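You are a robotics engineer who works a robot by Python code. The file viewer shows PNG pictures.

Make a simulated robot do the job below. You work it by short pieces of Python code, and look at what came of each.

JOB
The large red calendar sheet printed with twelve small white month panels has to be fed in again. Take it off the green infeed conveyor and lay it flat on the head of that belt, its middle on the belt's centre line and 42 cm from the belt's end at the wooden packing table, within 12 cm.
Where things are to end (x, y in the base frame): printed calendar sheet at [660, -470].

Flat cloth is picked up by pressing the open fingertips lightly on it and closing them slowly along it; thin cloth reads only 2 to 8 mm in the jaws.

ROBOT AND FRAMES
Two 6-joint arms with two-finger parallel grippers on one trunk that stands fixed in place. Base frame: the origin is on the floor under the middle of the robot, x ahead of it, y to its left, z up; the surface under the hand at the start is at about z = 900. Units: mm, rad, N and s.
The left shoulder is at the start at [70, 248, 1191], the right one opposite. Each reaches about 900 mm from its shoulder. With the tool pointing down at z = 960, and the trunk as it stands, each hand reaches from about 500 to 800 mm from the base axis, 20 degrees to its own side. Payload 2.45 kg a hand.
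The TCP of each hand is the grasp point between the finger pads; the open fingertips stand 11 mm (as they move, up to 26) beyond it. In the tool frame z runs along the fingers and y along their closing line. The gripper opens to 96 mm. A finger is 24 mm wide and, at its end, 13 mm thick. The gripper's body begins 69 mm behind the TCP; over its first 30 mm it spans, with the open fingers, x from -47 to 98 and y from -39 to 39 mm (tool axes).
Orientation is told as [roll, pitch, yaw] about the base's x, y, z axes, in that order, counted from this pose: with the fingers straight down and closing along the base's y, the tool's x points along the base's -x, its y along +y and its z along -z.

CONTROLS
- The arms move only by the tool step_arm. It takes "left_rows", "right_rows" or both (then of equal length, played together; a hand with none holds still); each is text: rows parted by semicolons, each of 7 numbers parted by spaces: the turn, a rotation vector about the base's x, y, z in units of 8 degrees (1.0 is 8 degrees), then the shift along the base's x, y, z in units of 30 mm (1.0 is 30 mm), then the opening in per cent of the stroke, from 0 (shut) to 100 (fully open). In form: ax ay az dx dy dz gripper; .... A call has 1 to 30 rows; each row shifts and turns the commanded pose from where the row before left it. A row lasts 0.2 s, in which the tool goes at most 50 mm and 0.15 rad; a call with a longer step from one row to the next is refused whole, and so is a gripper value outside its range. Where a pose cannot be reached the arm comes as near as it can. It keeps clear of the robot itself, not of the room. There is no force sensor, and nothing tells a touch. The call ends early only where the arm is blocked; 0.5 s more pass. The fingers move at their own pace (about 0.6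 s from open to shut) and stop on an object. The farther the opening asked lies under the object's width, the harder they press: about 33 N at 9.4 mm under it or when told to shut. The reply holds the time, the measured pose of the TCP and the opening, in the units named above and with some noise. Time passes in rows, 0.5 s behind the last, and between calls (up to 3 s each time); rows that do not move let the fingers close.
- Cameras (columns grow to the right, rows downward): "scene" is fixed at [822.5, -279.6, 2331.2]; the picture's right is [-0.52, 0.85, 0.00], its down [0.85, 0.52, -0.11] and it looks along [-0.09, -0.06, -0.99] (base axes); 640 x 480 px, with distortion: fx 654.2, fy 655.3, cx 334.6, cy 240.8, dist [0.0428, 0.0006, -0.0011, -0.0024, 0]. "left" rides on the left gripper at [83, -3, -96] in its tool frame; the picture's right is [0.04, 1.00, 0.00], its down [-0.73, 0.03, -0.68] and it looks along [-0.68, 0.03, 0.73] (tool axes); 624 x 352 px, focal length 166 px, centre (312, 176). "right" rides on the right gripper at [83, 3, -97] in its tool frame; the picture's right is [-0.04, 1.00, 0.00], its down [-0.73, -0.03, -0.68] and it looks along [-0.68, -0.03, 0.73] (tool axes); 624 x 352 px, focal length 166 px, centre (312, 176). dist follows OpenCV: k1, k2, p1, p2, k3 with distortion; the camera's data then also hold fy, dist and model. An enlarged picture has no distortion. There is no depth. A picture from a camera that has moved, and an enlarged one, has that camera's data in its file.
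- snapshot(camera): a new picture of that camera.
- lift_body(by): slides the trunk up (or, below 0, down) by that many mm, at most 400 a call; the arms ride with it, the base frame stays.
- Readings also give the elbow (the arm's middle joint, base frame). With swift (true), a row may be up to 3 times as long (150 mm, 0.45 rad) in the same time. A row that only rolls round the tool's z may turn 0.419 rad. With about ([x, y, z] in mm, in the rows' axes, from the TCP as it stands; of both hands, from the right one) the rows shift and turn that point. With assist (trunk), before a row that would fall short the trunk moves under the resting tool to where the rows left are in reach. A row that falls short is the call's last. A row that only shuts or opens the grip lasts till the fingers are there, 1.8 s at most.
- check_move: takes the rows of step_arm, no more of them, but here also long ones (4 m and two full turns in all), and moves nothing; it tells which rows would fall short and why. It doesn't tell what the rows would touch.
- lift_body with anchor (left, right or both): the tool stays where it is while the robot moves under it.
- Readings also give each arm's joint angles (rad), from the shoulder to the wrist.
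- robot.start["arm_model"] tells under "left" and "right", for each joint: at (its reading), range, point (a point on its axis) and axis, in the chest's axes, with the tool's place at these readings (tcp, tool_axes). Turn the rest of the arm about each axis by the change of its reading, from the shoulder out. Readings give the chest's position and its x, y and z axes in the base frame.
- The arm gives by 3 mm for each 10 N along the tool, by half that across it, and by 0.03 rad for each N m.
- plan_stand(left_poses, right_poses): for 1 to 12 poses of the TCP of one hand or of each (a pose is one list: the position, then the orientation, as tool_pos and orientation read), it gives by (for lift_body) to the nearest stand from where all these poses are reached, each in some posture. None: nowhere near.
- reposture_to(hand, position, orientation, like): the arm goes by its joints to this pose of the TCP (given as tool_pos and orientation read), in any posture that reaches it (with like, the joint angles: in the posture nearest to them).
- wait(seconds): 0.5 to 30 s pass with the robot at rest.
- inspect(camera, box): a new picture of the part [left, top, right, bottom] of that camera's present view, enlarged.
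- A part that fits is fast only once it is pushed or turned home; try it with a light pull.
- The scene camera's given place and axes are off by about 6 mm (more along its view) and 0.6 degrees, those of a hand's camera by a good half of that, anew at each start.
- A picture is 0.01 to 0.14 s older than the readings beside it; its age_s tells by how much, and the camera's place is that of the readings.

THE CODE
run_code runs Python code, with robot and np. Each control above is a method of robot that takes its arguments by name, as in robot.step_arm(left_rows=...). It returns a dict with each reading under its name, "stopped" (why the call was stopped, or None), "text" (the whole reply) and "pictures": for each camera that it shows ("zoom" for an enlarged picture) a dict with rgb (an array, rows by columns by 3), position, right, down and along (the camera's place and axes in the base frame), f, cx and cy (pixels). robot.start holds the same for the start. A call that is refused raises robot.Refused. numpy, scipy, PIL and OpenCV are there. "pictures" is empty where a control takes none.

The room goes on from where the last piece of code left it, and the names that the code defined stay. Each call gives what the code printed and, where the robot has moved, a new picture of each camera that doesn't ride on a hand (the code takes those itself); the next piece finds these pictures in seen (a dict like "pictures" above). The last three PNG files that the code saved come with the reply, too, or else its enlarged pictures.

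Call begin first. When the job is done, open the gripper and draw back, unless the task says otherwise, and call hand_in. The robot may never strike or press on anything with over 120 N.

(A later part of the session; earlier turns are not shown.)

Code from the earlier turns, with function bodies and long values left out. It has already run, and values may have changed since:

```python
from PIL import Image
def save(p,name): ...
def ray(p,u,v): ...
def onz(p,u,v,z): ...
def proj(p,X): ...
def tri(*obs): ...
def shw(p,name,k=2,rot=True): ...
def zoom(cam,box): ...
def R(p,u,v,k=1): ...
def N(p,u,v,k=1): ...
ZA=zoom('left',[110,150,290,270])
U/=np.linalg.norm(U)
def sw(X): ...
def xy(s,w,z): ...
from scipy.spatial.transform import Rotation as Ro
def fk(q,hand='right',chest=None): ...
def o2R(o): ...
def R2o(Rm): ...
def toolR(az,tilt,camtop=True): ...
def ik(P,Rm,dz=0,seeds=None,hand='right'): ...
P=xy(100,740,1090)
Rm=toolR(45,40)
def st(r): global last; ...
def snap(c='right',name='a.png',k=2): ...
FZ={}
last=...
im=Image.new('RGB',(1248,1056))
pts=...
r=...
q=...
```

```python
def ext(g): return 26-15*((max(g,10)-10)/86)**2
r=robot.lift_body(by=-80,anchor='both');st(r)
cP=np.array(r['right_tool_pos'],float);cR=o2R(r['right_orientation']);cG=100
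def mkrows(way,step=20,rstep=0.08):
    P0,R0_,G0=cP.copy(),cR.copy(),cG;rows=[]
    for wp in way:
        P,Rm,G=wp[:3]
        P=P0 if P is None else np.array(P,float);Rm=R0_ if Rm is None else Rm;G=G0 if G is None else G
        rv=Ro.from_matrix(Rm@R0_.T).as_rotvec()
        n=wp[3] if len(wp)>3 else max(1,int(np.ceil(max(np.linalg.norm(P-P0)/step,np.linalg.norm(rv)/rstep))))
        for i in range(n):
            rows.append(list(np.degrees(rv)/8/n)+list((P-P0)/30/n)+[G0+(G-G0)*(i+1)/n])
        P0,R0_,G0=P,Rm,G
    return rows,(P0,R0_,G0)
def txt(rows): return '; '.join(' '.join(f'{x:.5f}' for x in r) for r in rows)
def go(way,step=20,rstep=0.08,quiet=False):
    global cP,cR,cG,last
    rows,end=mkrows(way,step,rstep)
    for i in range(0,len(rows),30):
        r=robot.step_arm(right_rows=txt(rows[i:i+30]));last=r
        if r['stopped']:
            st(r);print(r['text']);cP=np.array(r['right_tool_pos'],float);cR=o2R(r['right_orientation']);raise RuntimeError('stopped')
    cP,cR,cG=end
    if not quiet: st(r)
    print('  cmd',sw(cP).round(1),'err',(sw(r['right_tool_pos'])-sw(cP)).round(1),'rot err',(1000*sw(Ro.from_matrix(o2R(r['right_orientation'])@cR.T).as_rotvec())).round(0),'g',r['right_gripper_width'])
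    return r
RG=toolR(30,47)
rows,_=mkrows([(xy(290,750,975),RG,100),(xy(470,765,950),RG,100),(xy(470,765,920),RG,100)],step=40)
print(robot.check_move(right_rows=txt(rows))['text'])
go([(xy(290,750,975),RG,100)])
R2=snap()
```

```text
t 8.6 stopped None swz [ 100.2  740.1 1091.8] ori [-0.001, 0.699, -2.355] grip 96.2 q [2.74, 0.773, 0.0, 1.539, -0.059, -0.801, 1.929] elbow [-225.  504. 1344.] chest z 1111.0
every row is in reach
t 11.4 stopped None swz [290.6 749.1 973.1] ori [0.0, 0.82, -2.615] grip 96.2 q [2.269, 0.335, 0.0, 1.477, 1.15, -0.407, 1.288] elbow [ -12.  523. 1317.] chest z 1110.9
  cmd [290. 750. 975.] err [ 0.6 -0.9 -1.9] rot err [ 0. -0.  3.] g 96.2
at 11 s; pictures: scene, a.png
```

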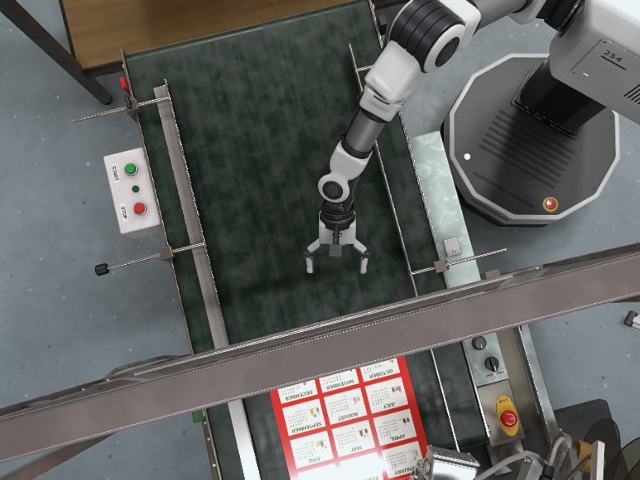

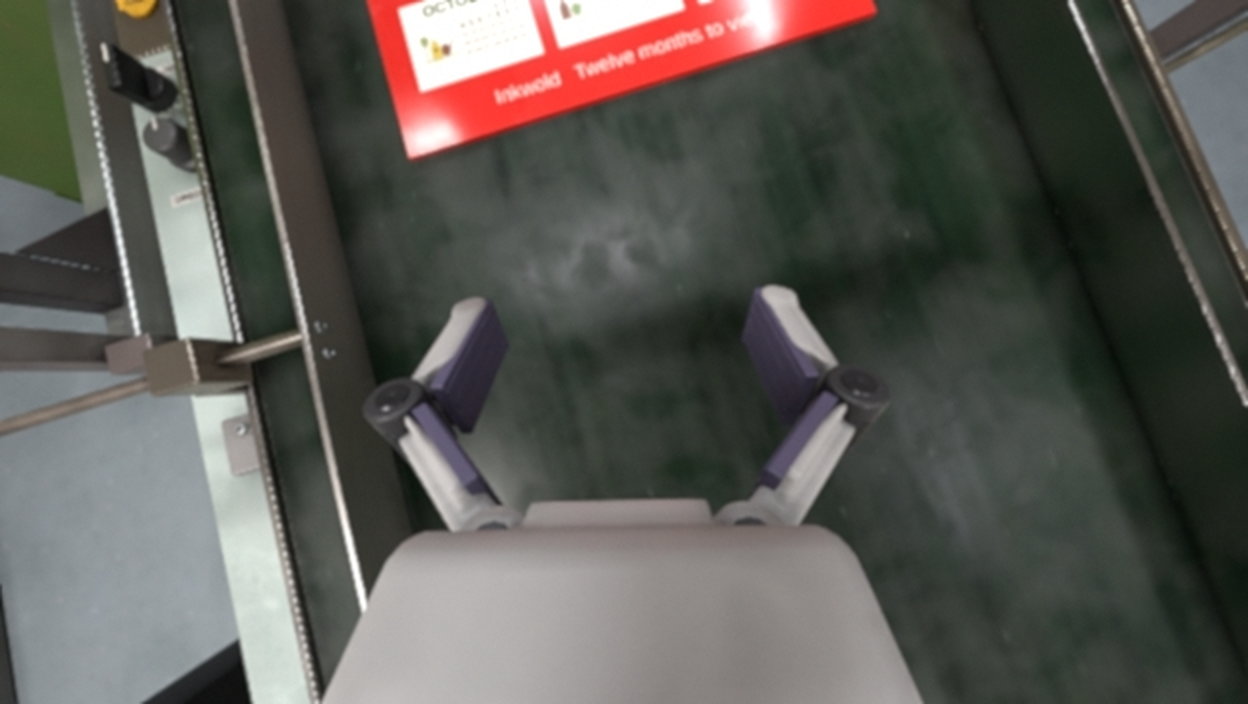

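```python
for u,v in [(408,159),(877,13)]: print(sw(onz(*N(R2,u,v,2),900)))
X,e=tri(N(R2,408,159,2),R(ZA,445,277));print(sw(X),e)
X,e=tri(N(R2,877,13,2),R(ZA,521,146));print(sw(X),e)
go([(xy(400,757,955),RG,100)],step=15)
R3=snap()
L1=snap('left','b.png')
```

```text
[452.3  652.27 900.  ]
[451.64 966.13 900.  ]
[446.24 653.36 903.24] [2.7, 2.7]
[444.18 958.02 901.93] [4.9, 4.9]
t 14.2 stopped None swz [398.8 758.  952.7] ori [0.0, 0.82, -2.615] grip 96.2 q [2.046, 0.133, 0.0, 1.094, 1.044, -0.476, 1.634] elbow [  80.  505. 1252.] chest z 1110.9
  cmd [400. 757. 955.] err [-1.2  1.  -2.3] rot err [ 0. -0.  3.] g 96.2
at 14 s; pictures: scene, a.png, b.png
```

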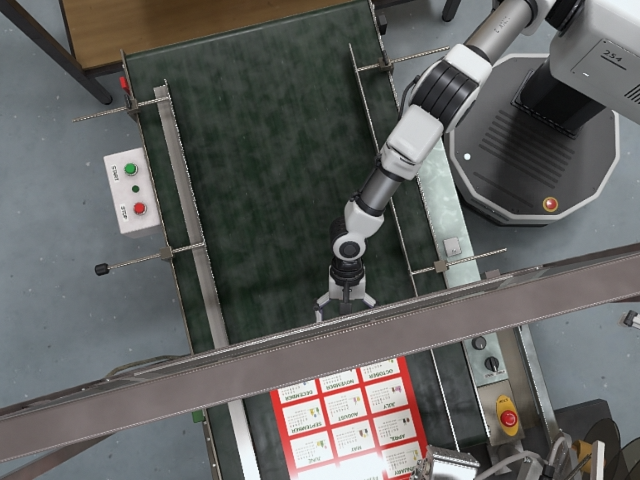

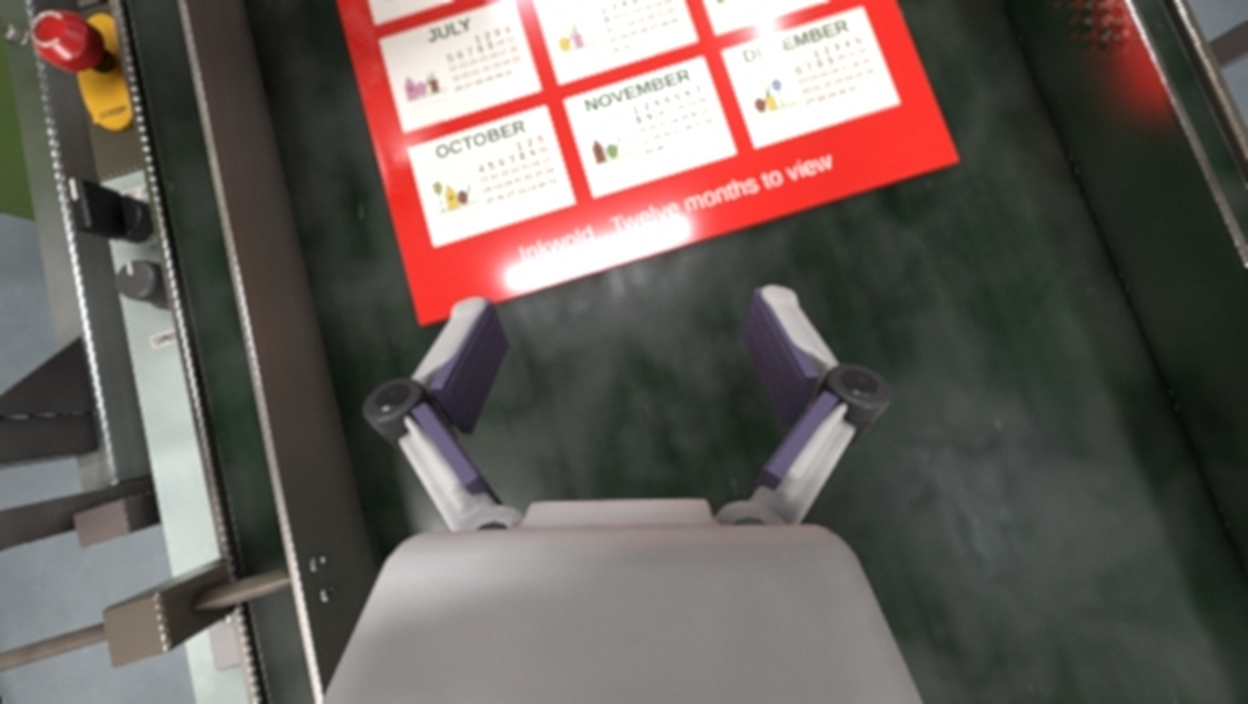

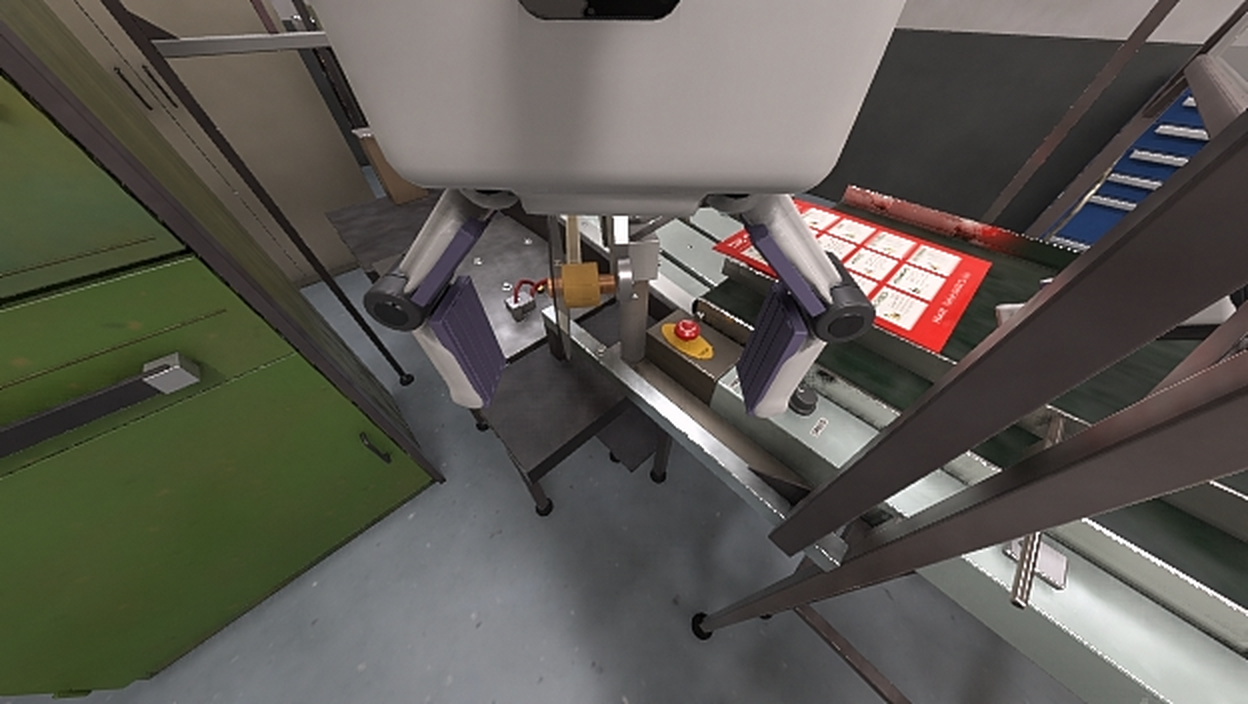

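```python
for a,b in [((408,159),(418,326)),((877,13),(960,161))]:
    X,e=tri(N(R2,*a,2),N(R3,*b,2));print(sw(X),e)
go([(xy(473,768,948),RG,75)],step=12)
go([(xy(473,768,936),RG,75)],step=6)
for z in (932,929,927,925):
    r=go([(xy(473,768,z),RG,75)],quiet=True)
R4=snap()
ZL=zoom('left',[60,150,220,240]);shw(ZL,'b.png',2)
```

```text
[446.44 655.78 906.4 ] [0.4, 0.4]
[444.56 957.43 908.13] [0.1, 0.1]
t 16.9 stopped None swz [474.7 768.  947.3] ori [-0.004, 0.816, -2.618] grip 71.7 q [1.808, 0.042, 0.0, 0.586, 0.723, -0.618, 2.103] elbow [ 120.  499. 1169.] chest z 1110.9
  cmd [473. 768. 948.] err [ 1.7 -0.  -0.7] rot err [ 4. -3.  3.] g 71.7
t 17.6 stopped None swz [472.  768.2 934.6] ori [-0.006, 0.816, -2.618] grip 71.7 q [1.791, 0.042, 0.0, 0.585, 0.74, -0.607, 2.082] elbow [ 123.  503. 1161.] chest z 1111.5
  cmd [473. 768. 936.] err [-1.   0.2 -1.4] rot err [ 5. -3.  4.] g 71.7
  cmd [473. 768. 932.] err [-1.4  0.5 -2.1] rot err [ 2. -8. -1.] g 71.7
  cmd [473. 768. 929.] err [-0.6 -0.3 -0.6] rot err [ 3. -6. -1.] g 71.7
  cmd [473. 768. 927.] err [-0.4  0.5 -2.2] rot err [ 3. -6.  1.] g 71.7
  cmd [473. 768. 925.] err [-0.2  0.5 -0.6] rot err [ 2. -6. -0.] g 71.7
at 20 s; pictures: scene, a.png, b.png
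```

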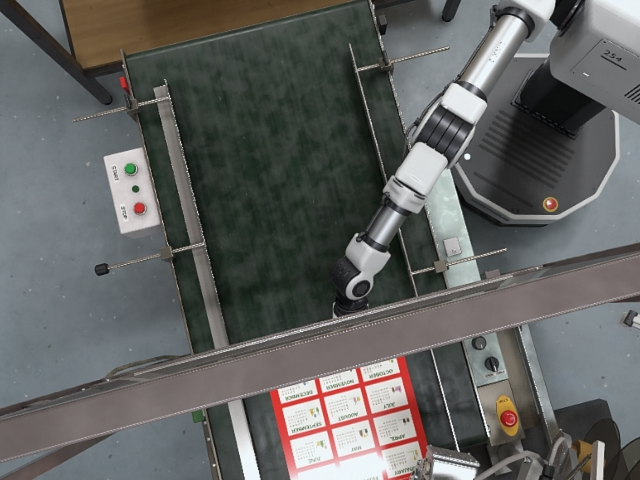

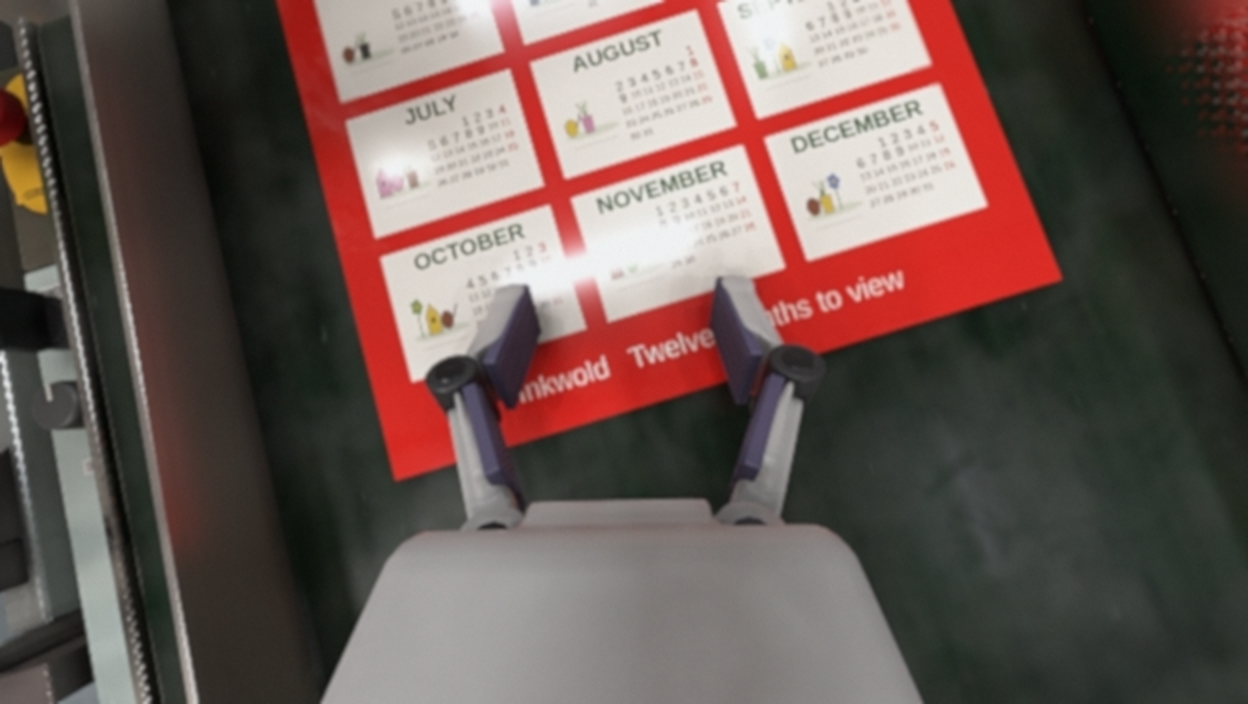

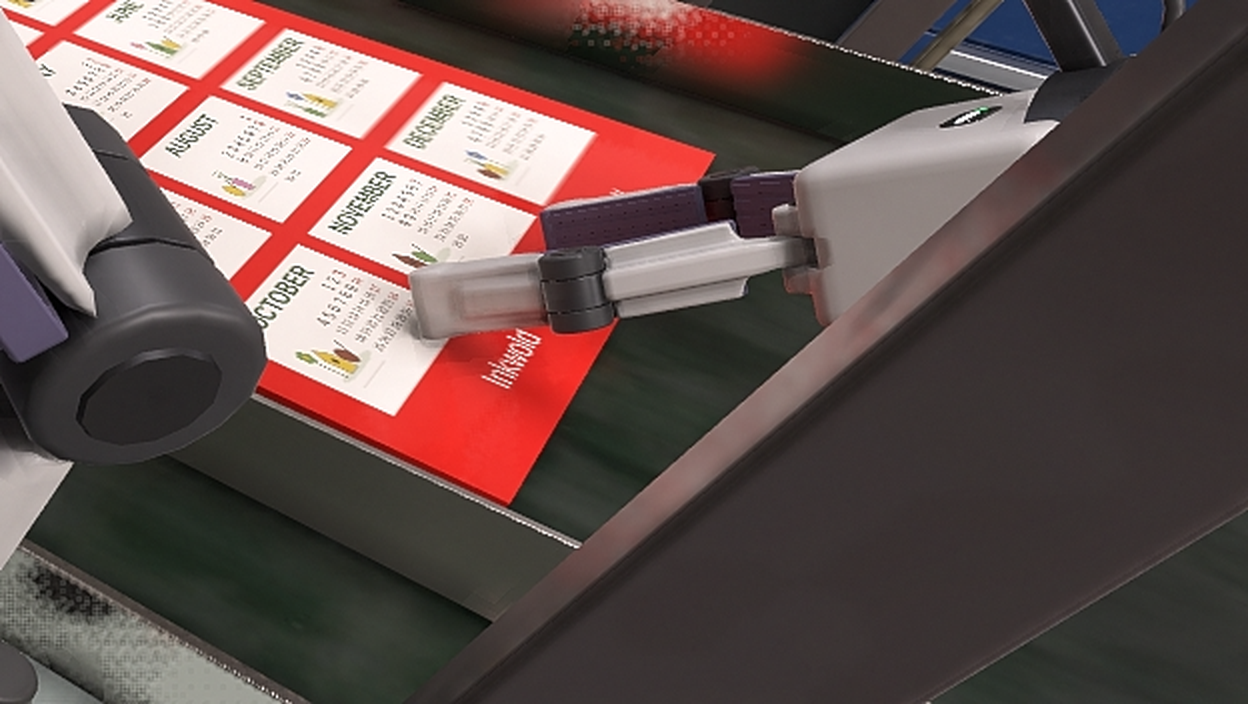

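```python
for z in (923,921,919,917.5):
    r=go([(xy(471,768,z),RG,75)],quiet=True)
    e=r['right_tool_pos'][2]-z
    if e>1.8: break
R4=snap()
ZL=zoom('left',[80,170,180,226]);shw(ZL,'b.png',2)
```

```text
cmd [471. 768. 923.] err [1.2 0.5 1.3] rot err [-2.  3. -2.] g 71.7
  cmd [471. 768. 921.] err [0.8 0.5 3.1] rot err [-2.  5. -1.] g 71.7
at 21 s; pictures: scene, a.png, b.png
```

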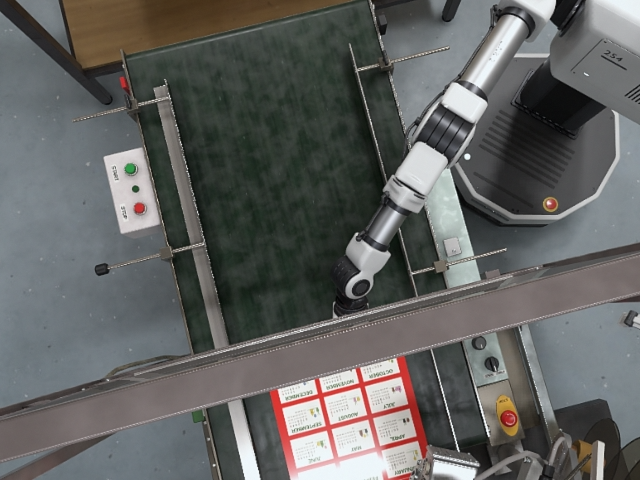

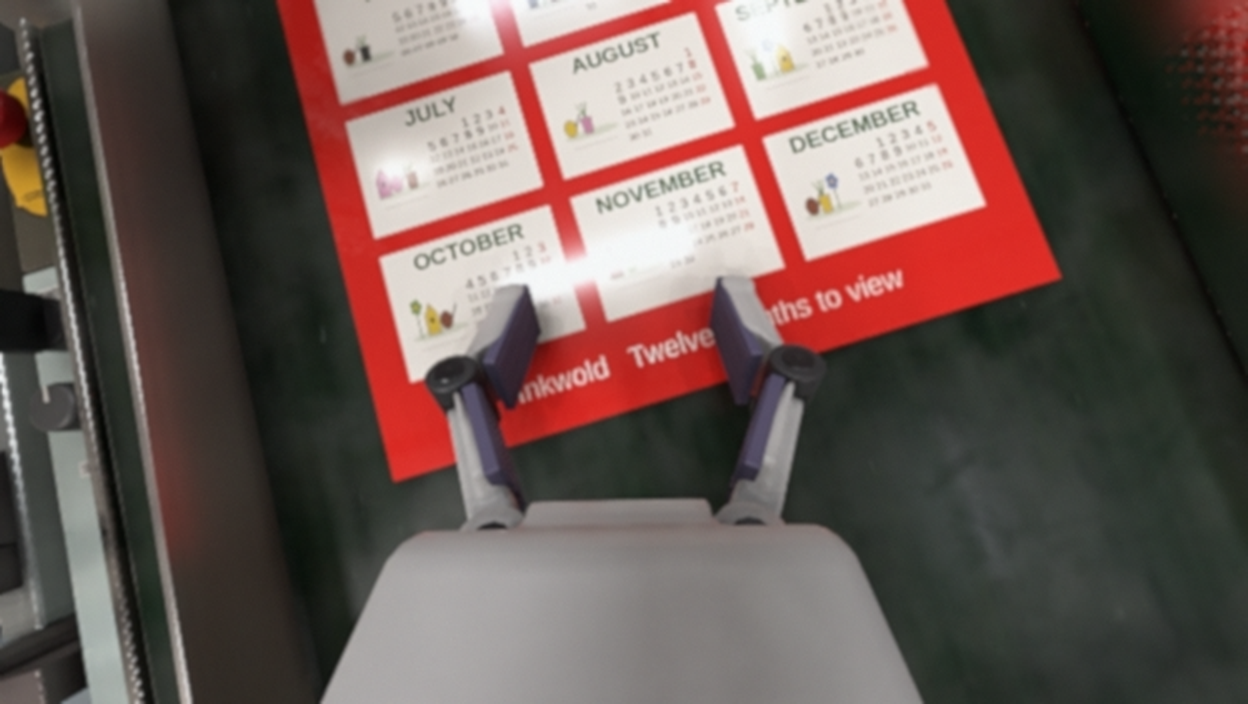

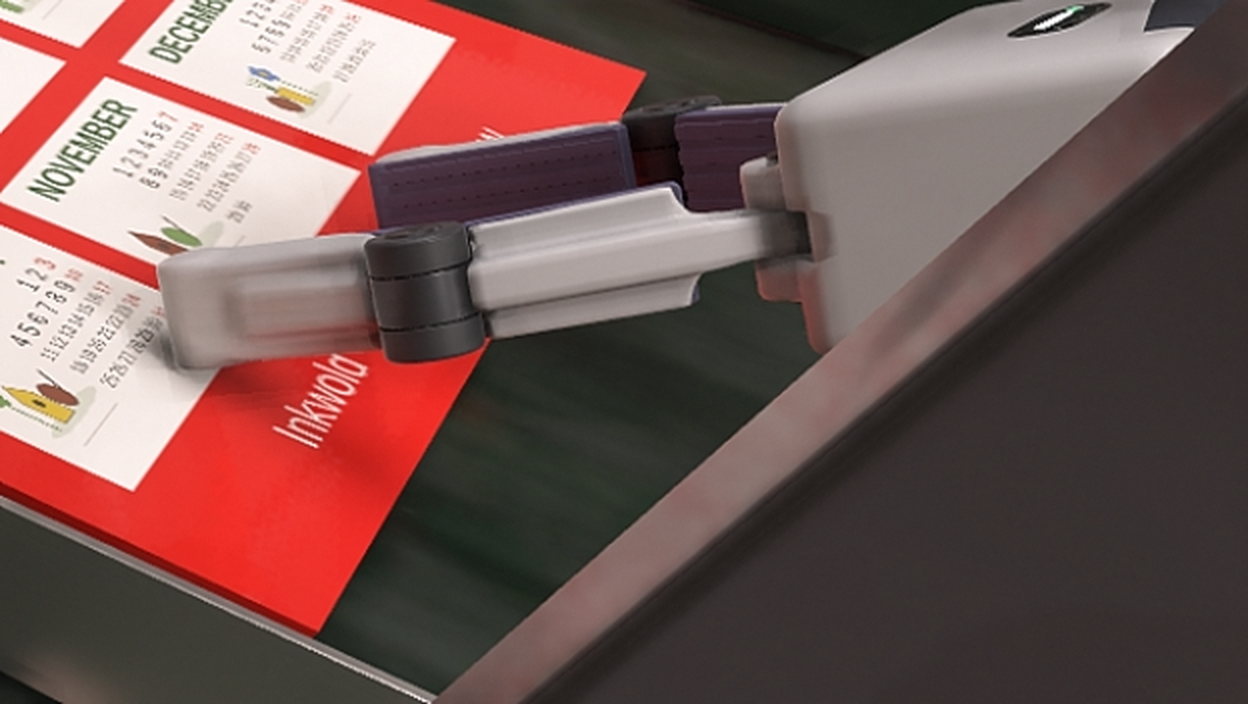

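```python
Pg=xy(471,768,922);zt=RG[:,2]
def pin(g,base=None,g0=75,Rm=None):
    base=Pg if base is None else base;Rm=RG if Rm is None else Rm
    return (base-Rm[:,2]*(ext(g*.96)-ext(g0*.96)),Rm,g,1)
go([pin(g) for g in np.arange(71.5,39,-3.5)])
R5=snap()
ZL=zoom('left',[60,150,220,240]);shw(ZL,'b.png',2)
```

```text
t 23.9 stopped None swz [465.9 768.5 929.7] ori [0.004, 0.827, -2.616] grip 38.6 q [1.81, 0.049, 0.0, 0.658, 0.813, -0.562, 1.993] elbow [ 121.  502. 1171.] chest z 1111.2
  cmd [466.7 766.8 926.2] err [-0.8  1.7  3.5] rot err [-4.  6. -1.] g 38.6
at 24 s; pictures: scene, a.png, b.png
```

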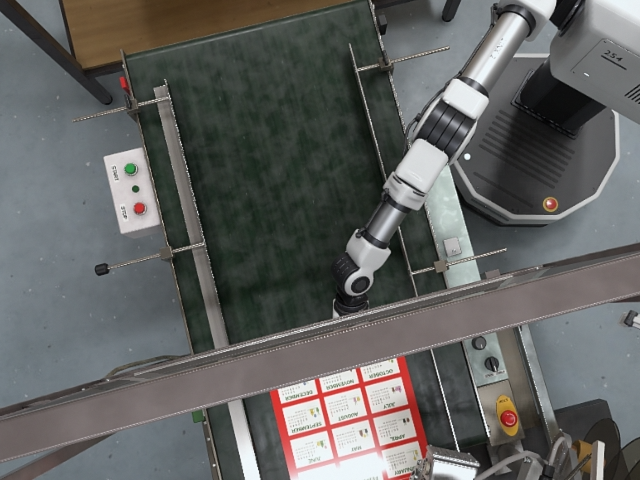

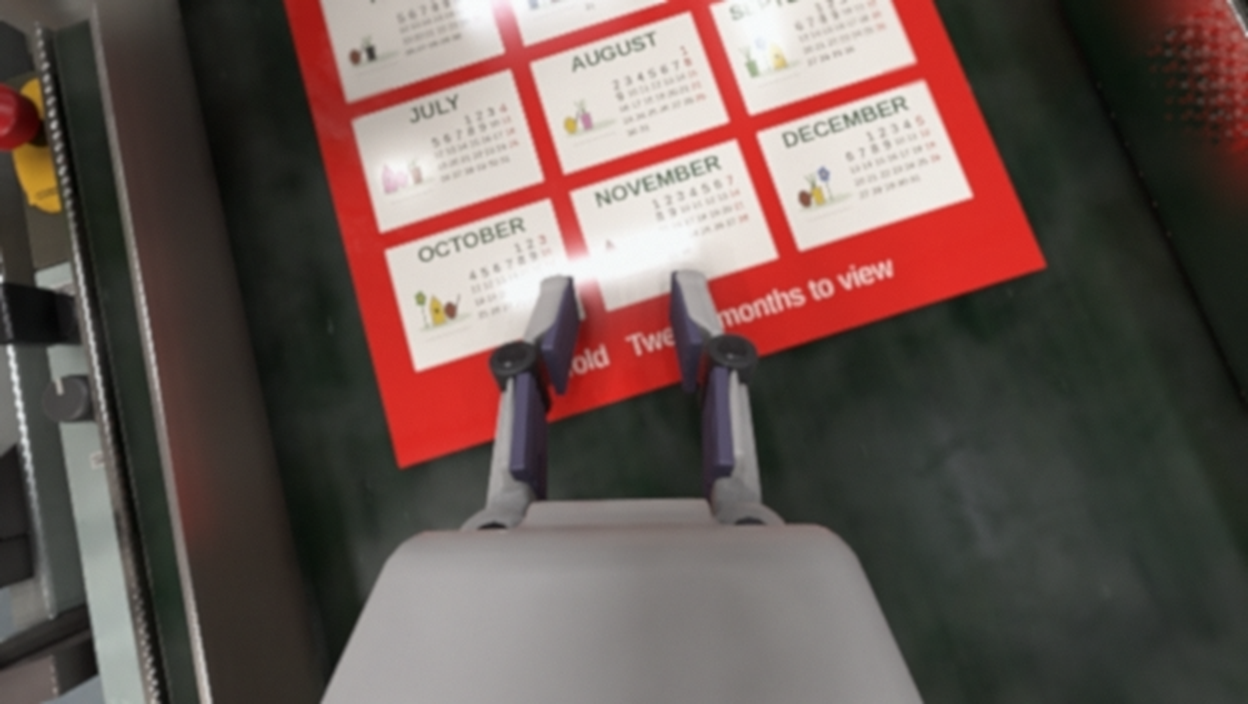

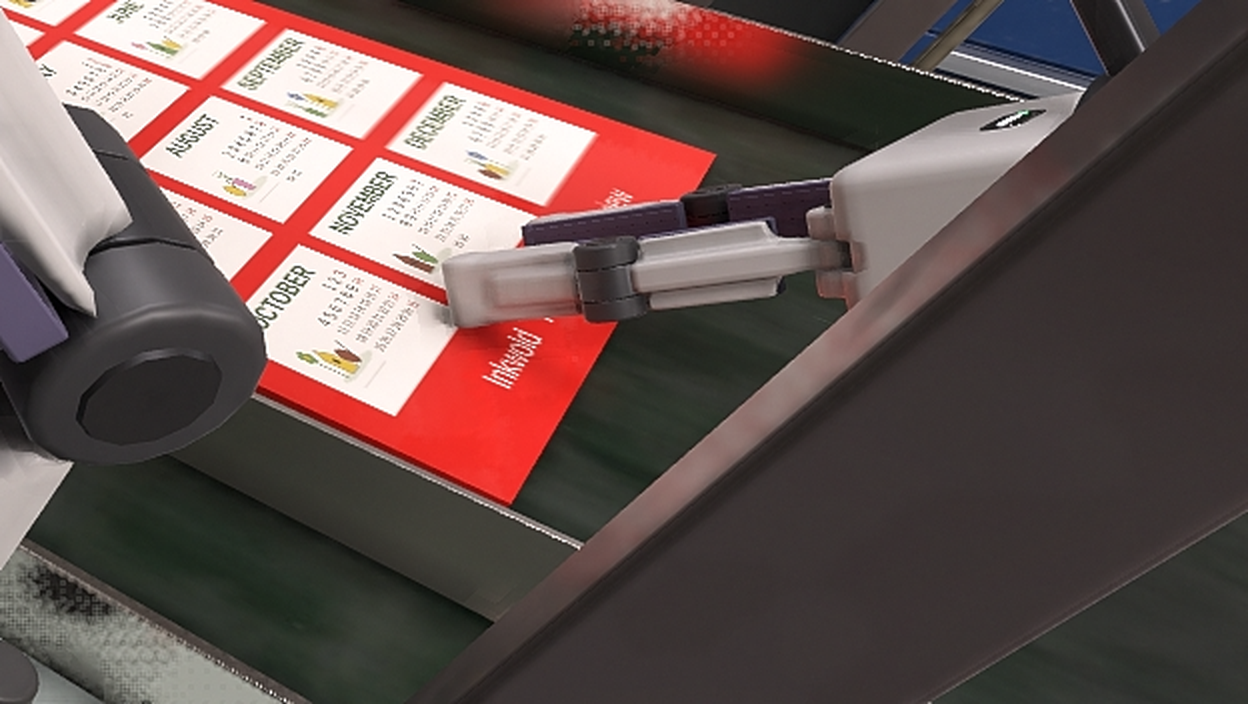

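```python
go([pin(g) for g in list(np.arange(36,-1,-4))+[0,0]])
R5=snap()
ZL=zoom('left',[60,150,220,240]);shw(ZL,'b.png',2)
```

```text
t 42.0 stopped None swz [465.8 767.2 928.5] ori [0.002, 0.823, -2.619] grip 0.1 q [1.817, 0.049, 0.0, 0.674, 0.819, -0.559, 1.986] elbow [ 121.  504. 1172.] chest z 1111.3
  cmd [465.5 766.5 927.3] err [0.3 0.7 1.2] rot err [-2.  2. -2.] g 0.1
at 42 s; pictures: scene, a.png, b.png
```

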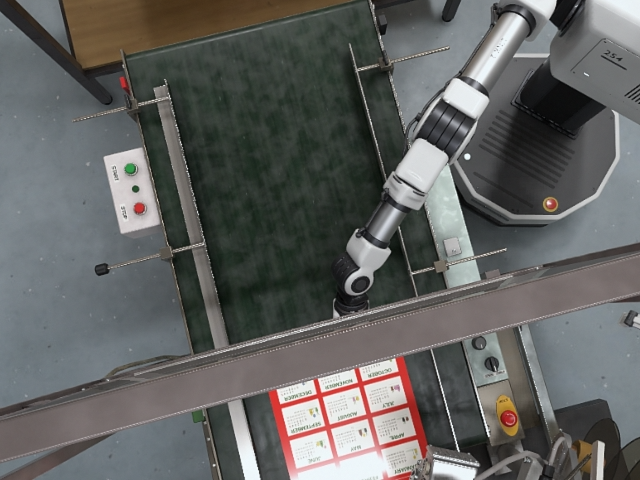

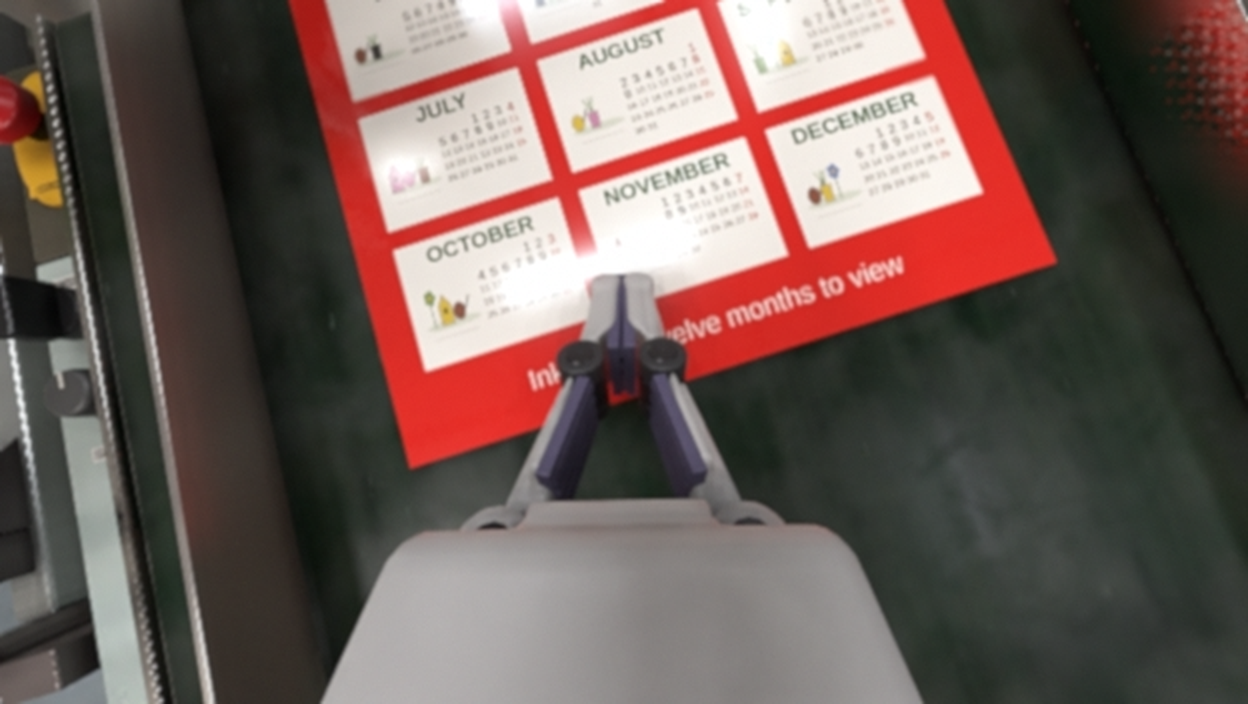

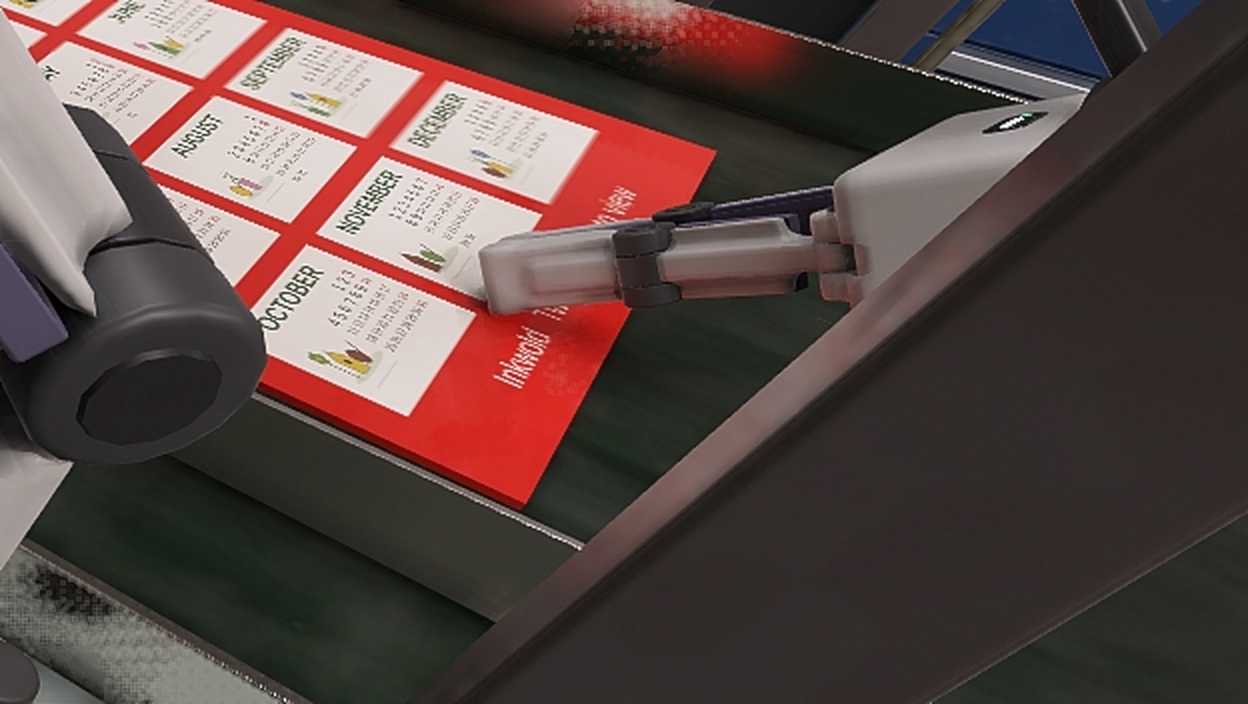

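```python
go([(cP-30*U,RG,0)],step=4)
R6=snap()
ZL=zoom('left',[60,150,220,240]);shw(ZL,'b.png',2)
```

```text
t 44.0 stopped None swz [436.6 767.1 929.3] ori [0.002, 0.829, -2.619] grip 0.1 q [1.904, 0.089, 0.0, 0.871, 0.967, -0.506, 1.778] elbow [ 105.  508. 1205.] chest z 1111.3
  cmd [435.5 766.5 927.3] err [1.1 0.6 2. ] rot err [-4.  8. -2.] g 0.1
at 44 s; pictures: scene, a.png, b.png
```

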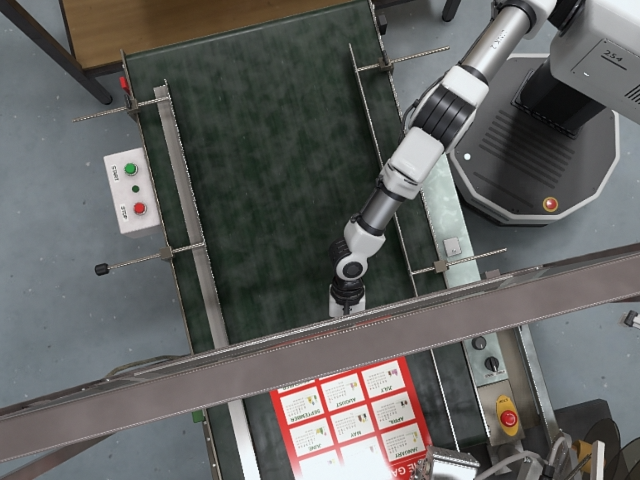

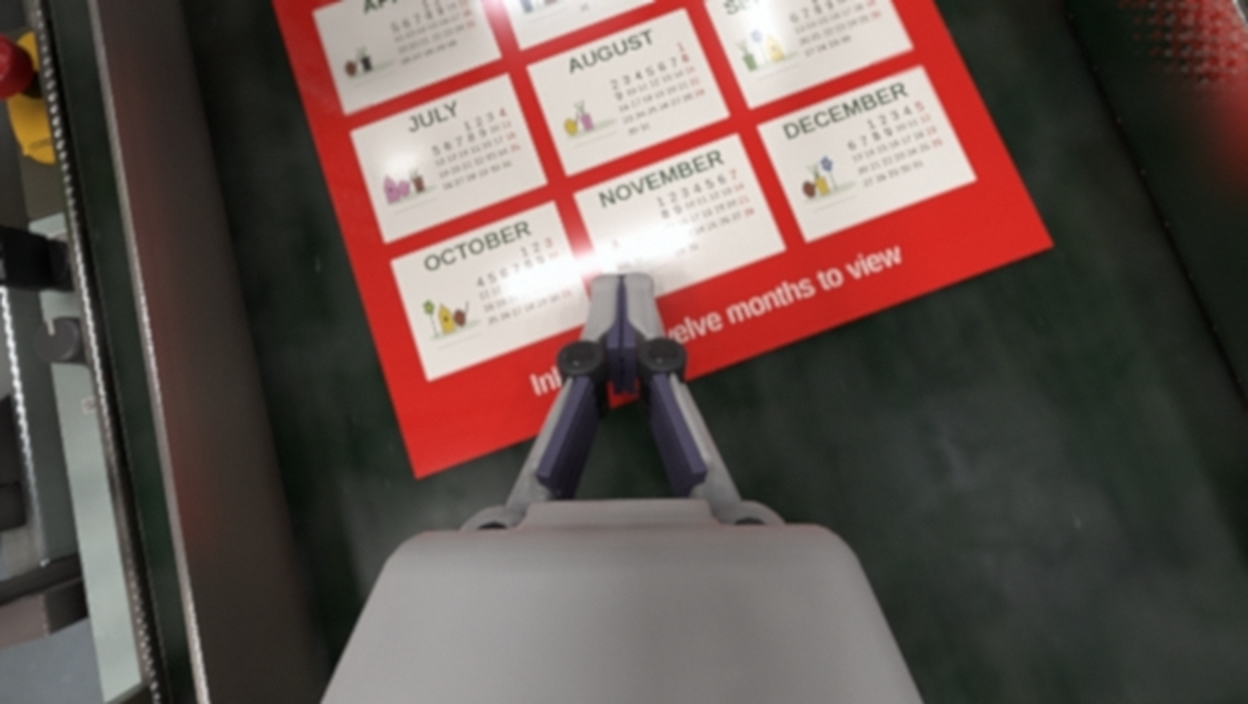

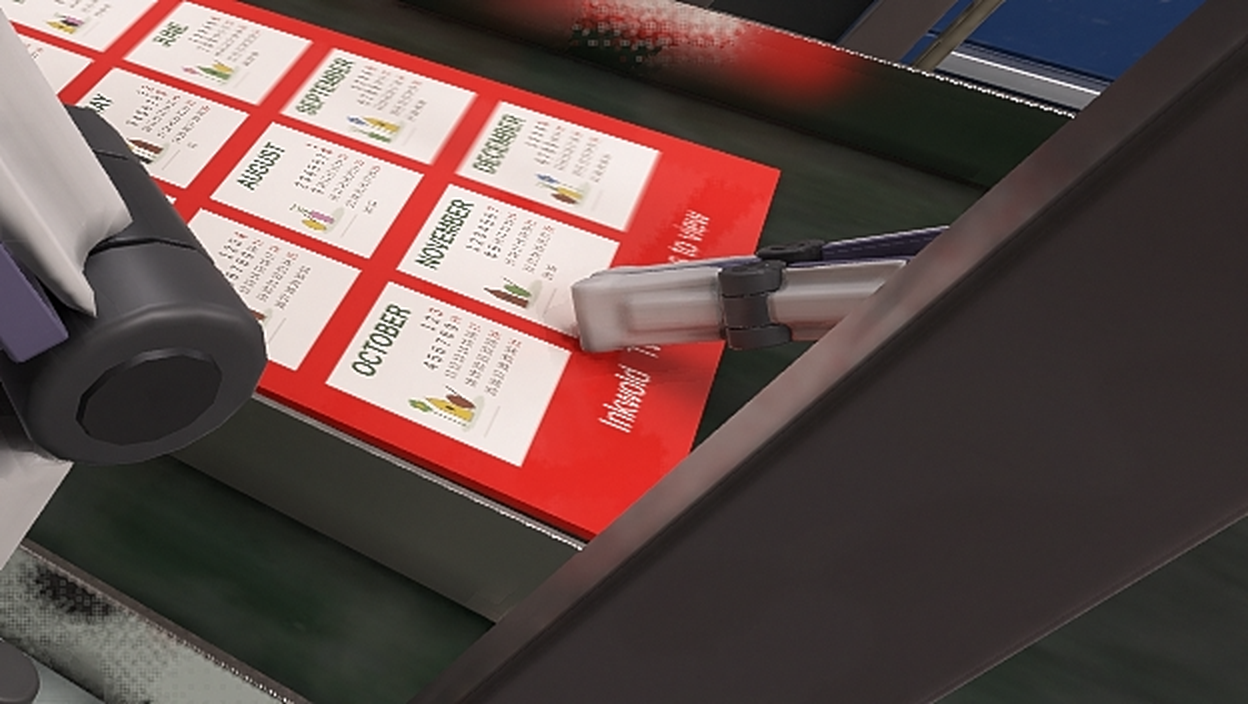

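```python
go([(cP+[0,0,12],RG,0)],step=6)
go([(xy(440,783,938),RG,75,3)])
go([(xy(440,783,923),RG,75)],step=5)
go([(xy(340,785,923),RG,75)],step=8)
R7=snap()
```

```text
t 45.1 stopped None swz [434.6 766.5 937.1] ori [0.0, 0.82, -2.62] grip 0.1 q [1.923, 0.089, 0.0, 0.876, 0.929, -0.517, 1.817] elbow [ 102.  507. 1212.] chest z 1111.7
  cmd [435.5 766.5 939.3] err [-0.9  0.1 -2.2] rot err [ 0. -0. -2.] g 0.1
t 46.7 stopped None swz [440.  784.1 936.1] ori [-0.001, 0.814, -2.622] grip 71.6 q [1.845, 0.096, 0.0, 0.702, 0.812, -0.59, 1.953] elbow [ 104.  511. 1183.] chest z 1111.7
  cmd [440. 783. 938.] err [-0.   1.1 -1.9] rot err [ 2. -6. -3.] g 71.6
t 47.7 stopped None swz [440.1 784.3 925.4] ori [0.001, 0.819, -2.618] grip 71.6 q [1.822, 0.096, 0.0, 0.691, 0.834, -0.579, 1.929] elbow [ 106.  514. 1173.] chest z 1111.2
  cmd [440. 783. 923.] err [0.1 1.3 2.4] rot err [-0. -1. -1.] g 71.6
t 50.7 stopped None swz [341.7 784.2 925.8] ori [0.001, 0.823, -2.613] grip 72.1 q [2.033, 0.255, 0.0, 1.155, 1.122, -0.49, 1.426] elbow [  39.  534. 1244.] chest z 1111.2
  cmd [340. 785. 923.] err [ 1.7 -0.8  2.8] rot err [-1.  2.  4.] g 72.1
at 51 s; pictures: scene, a.png
```

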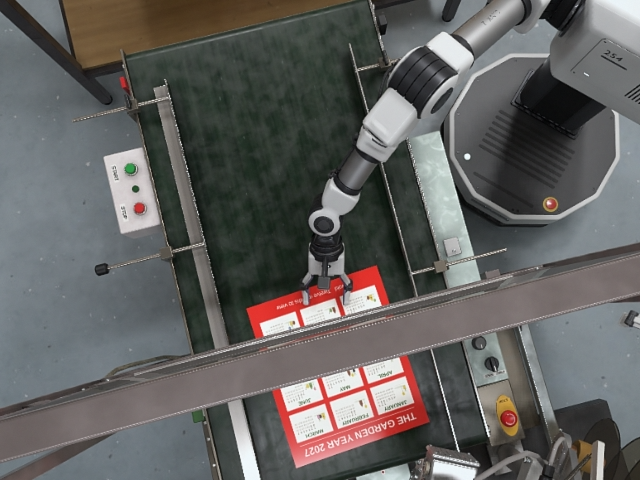

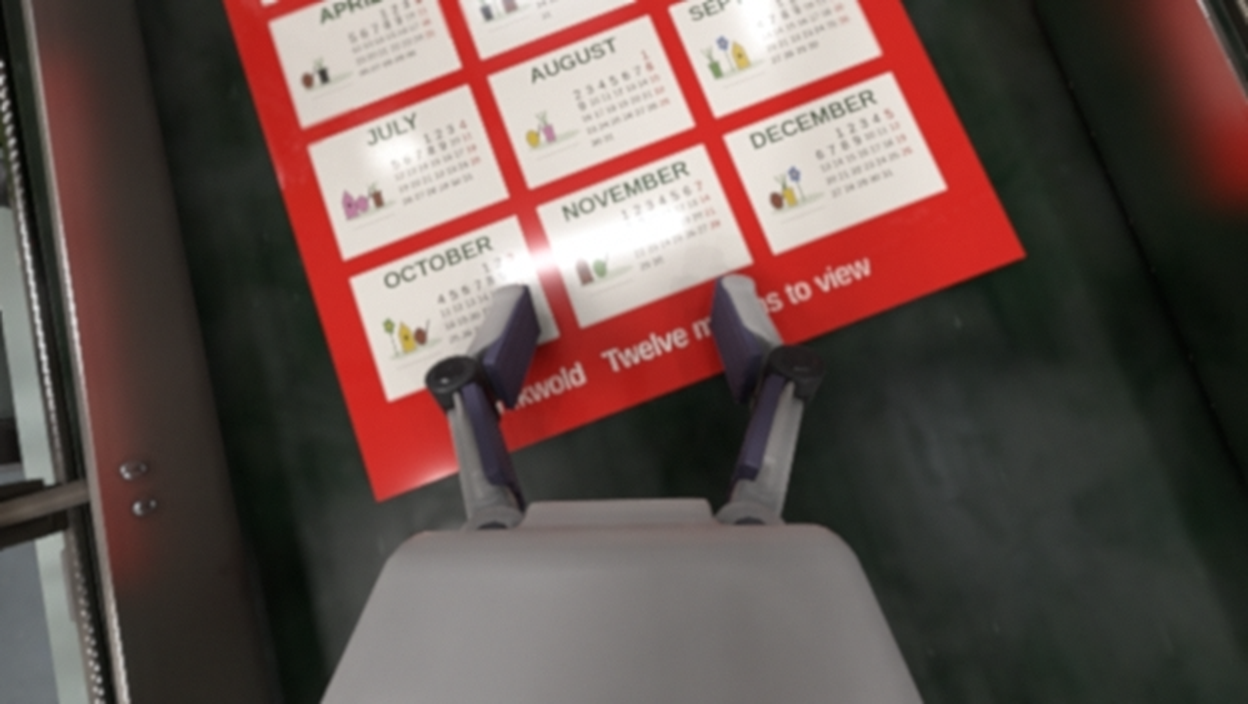

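```python
go([(xy(170,783,923),toolR(27.5,47),75)],step=10)
go([(cP+[0,0,40],None,75)],step=10)
RV=toolR(45.6,0)
way=[(xy(175,790,990),RV,100)]
print(robot.check_move(right_rows=txt(mkrows(way)[0]))['text'])
for q,pp in ik(xy(175,800,915),RV): print(q,sw(pp[3]).round(),sw(pp[5]).round())
R8=snap()
```

```text
t 54.7 stopped None swz [170.3 783.4 924.8] ori [0.006, 0.823, -2.648] grip 71.6 q [2.285, 0.653, 0.0, 1.557, 1.028, -0.361, 1.103] elbow [-120.  561. 1285.] chest z 1111.2
  cmd [170. 783. 923.] err [0.3 0.4 1.8] rot err [-5.  1.  9.] g 71.6
t 56.1 stopped None swz [167.6 784.3 960.7] ori [-0.001, 0.821, -2.665] grip 71.6 q [2.375, 0.66, 0.0, 1.573, 0.803, -0.344, 1.347] elbow [-134.  549. 1306.] chest z 1110.6
  cmd [170. 783. 963.] err [-2.4  1.3 -2.3] rot err [ 0.  1. -3.] g 71.6
every row is in reach
[ 1.99  0.31  0.    0.86 -0.14 -1.12  2.12] [  25.  547. 1229.] [ 175.  800. 1122.]
at 56 s; pictures: scene, a.png
```

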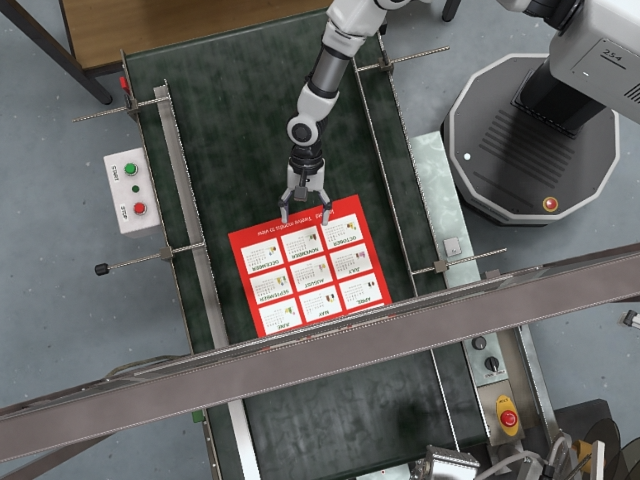

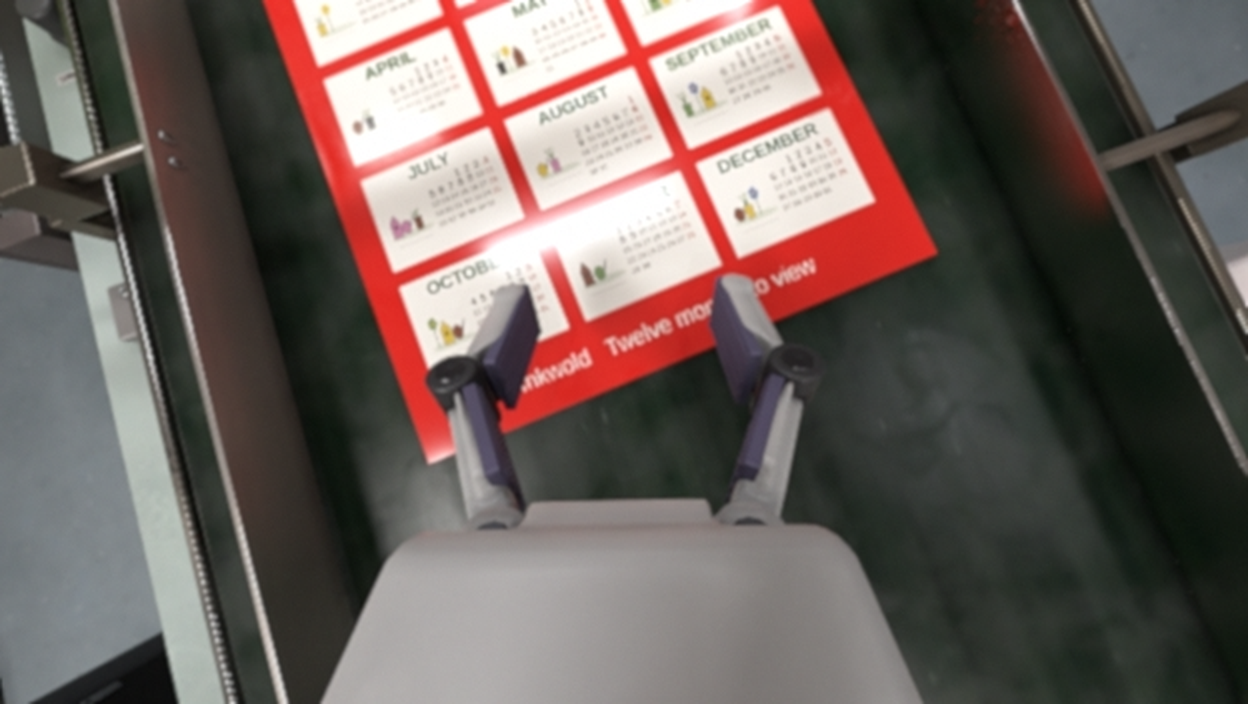

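```python
for u,v in [(228,234),(357,195)]: print(sw(onz(seen['scene'],u,v,901)))
go([(xy(170,800,965),RV,100)],step=15)
go([(xy(170,800,925),RV,100)],step=10)
for z in (919,916,914,912,910,908):
    r=go([(xy(170,800,z),RV,100)],quiet=True)
    if r['right_tool_pos'][2]-z>0.8: break
R8=snap()
```

```text
[152.12 967.77 901.  ]
[137.82 671.3  901.  ]
t 59.0 stopped None swz [167.3 800.3 963.8] ori [0.0, -0.003, -2.352] grip 95.7 q [2.096, 0.326, 0.0, 0.894, -0.176, -1.182, 2.133] elbow [  13.  541. 1262.] chest z 1110.6
  cmd [170. 800. 965.] err [-2.7  0.3 -1.2] rot err [ 0. -3. -6.] g 95.7
t 60.1 stopped None swz [168.4 801.1 923.2] ori [-0.001, -0.003, -2.352] grip 95.7 q [2.042, 0.33, 0.0, 0.913, -0.166, -1.11, 2.129] elbow [  15.  545. 1247.] chest z 1110.2
  cmd [170. 800. 925.] err [-1.6  1.1 -1.8] rot err [ 1. -3. -6.] g 95.7
  cmd [170. 800. 919.] err [-2.1  0.5 -1.5] rot err [ 0. -1. -6.] g 95.7
  cmd [170. 800. 916.] err [-1.4  0.8 -0.3] rot err [ 0. -1. -6.] g 95.7
  cmd [170. 800. 914.] err [-1.   1.2 -0.9] rot err [ 0. -1. -6.] g 95.7
  cmd [170. 800. 912.] err [-1.   0.9  1.1] rot err [ 0. -1. -6.] g 95.7
at 62 s; pictures: scene, a.png
```

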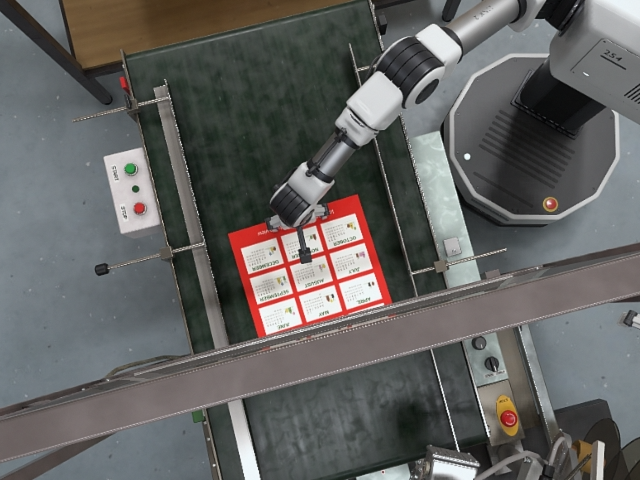

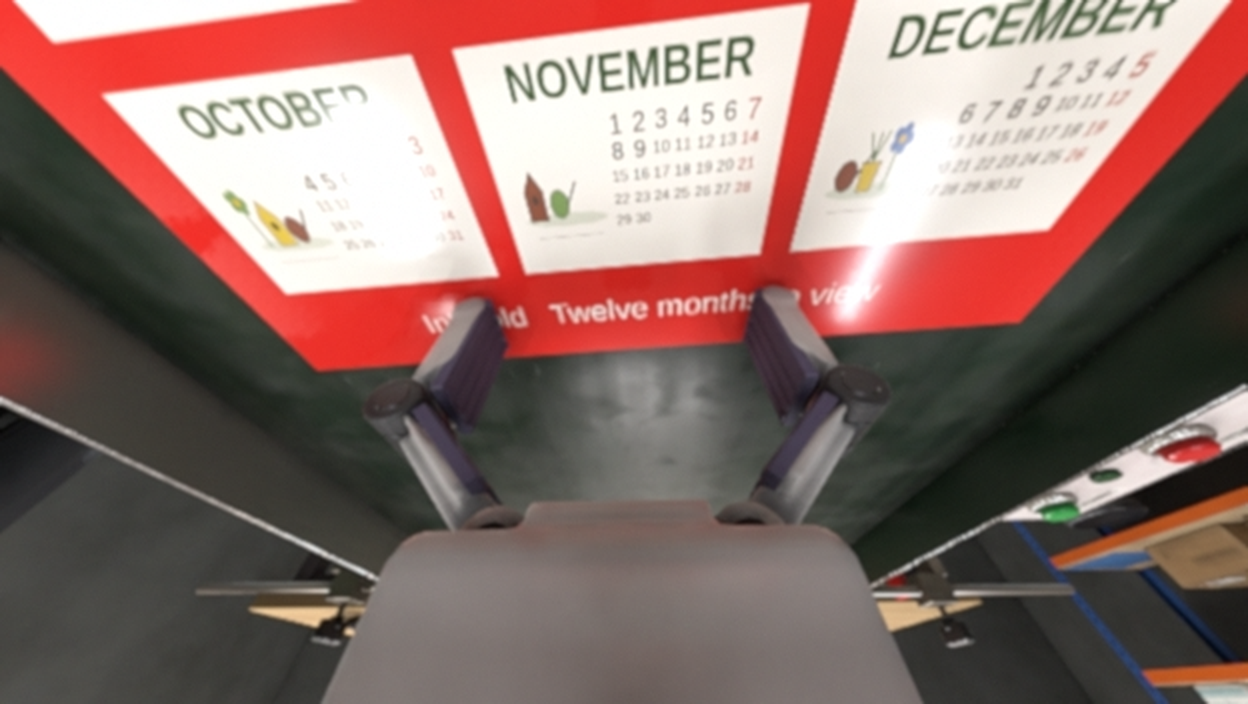

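```python
Pg=xy(170,800,912)
go([pin(g,g0=100,Rm=RV) for g in np.arange(96,51,-4)])
R9=snap()
```

```text
t 64.9 stopped None swz [167.9 800.4 926.9] ori [0.0, 0.002, -2.354] grip 51.1 q [2.04, 0.33, 0.0, 0.906, -0.161, -1.114, 2.126] elbow [  17.  543. 1247.] chest z 1111.8
  cmd [170.  800.  923.8] err [-2.1  0.4  3.1] rot err [-0.  2. -8.] g 51.1
at 65 s; pictures: scene, a.png
```

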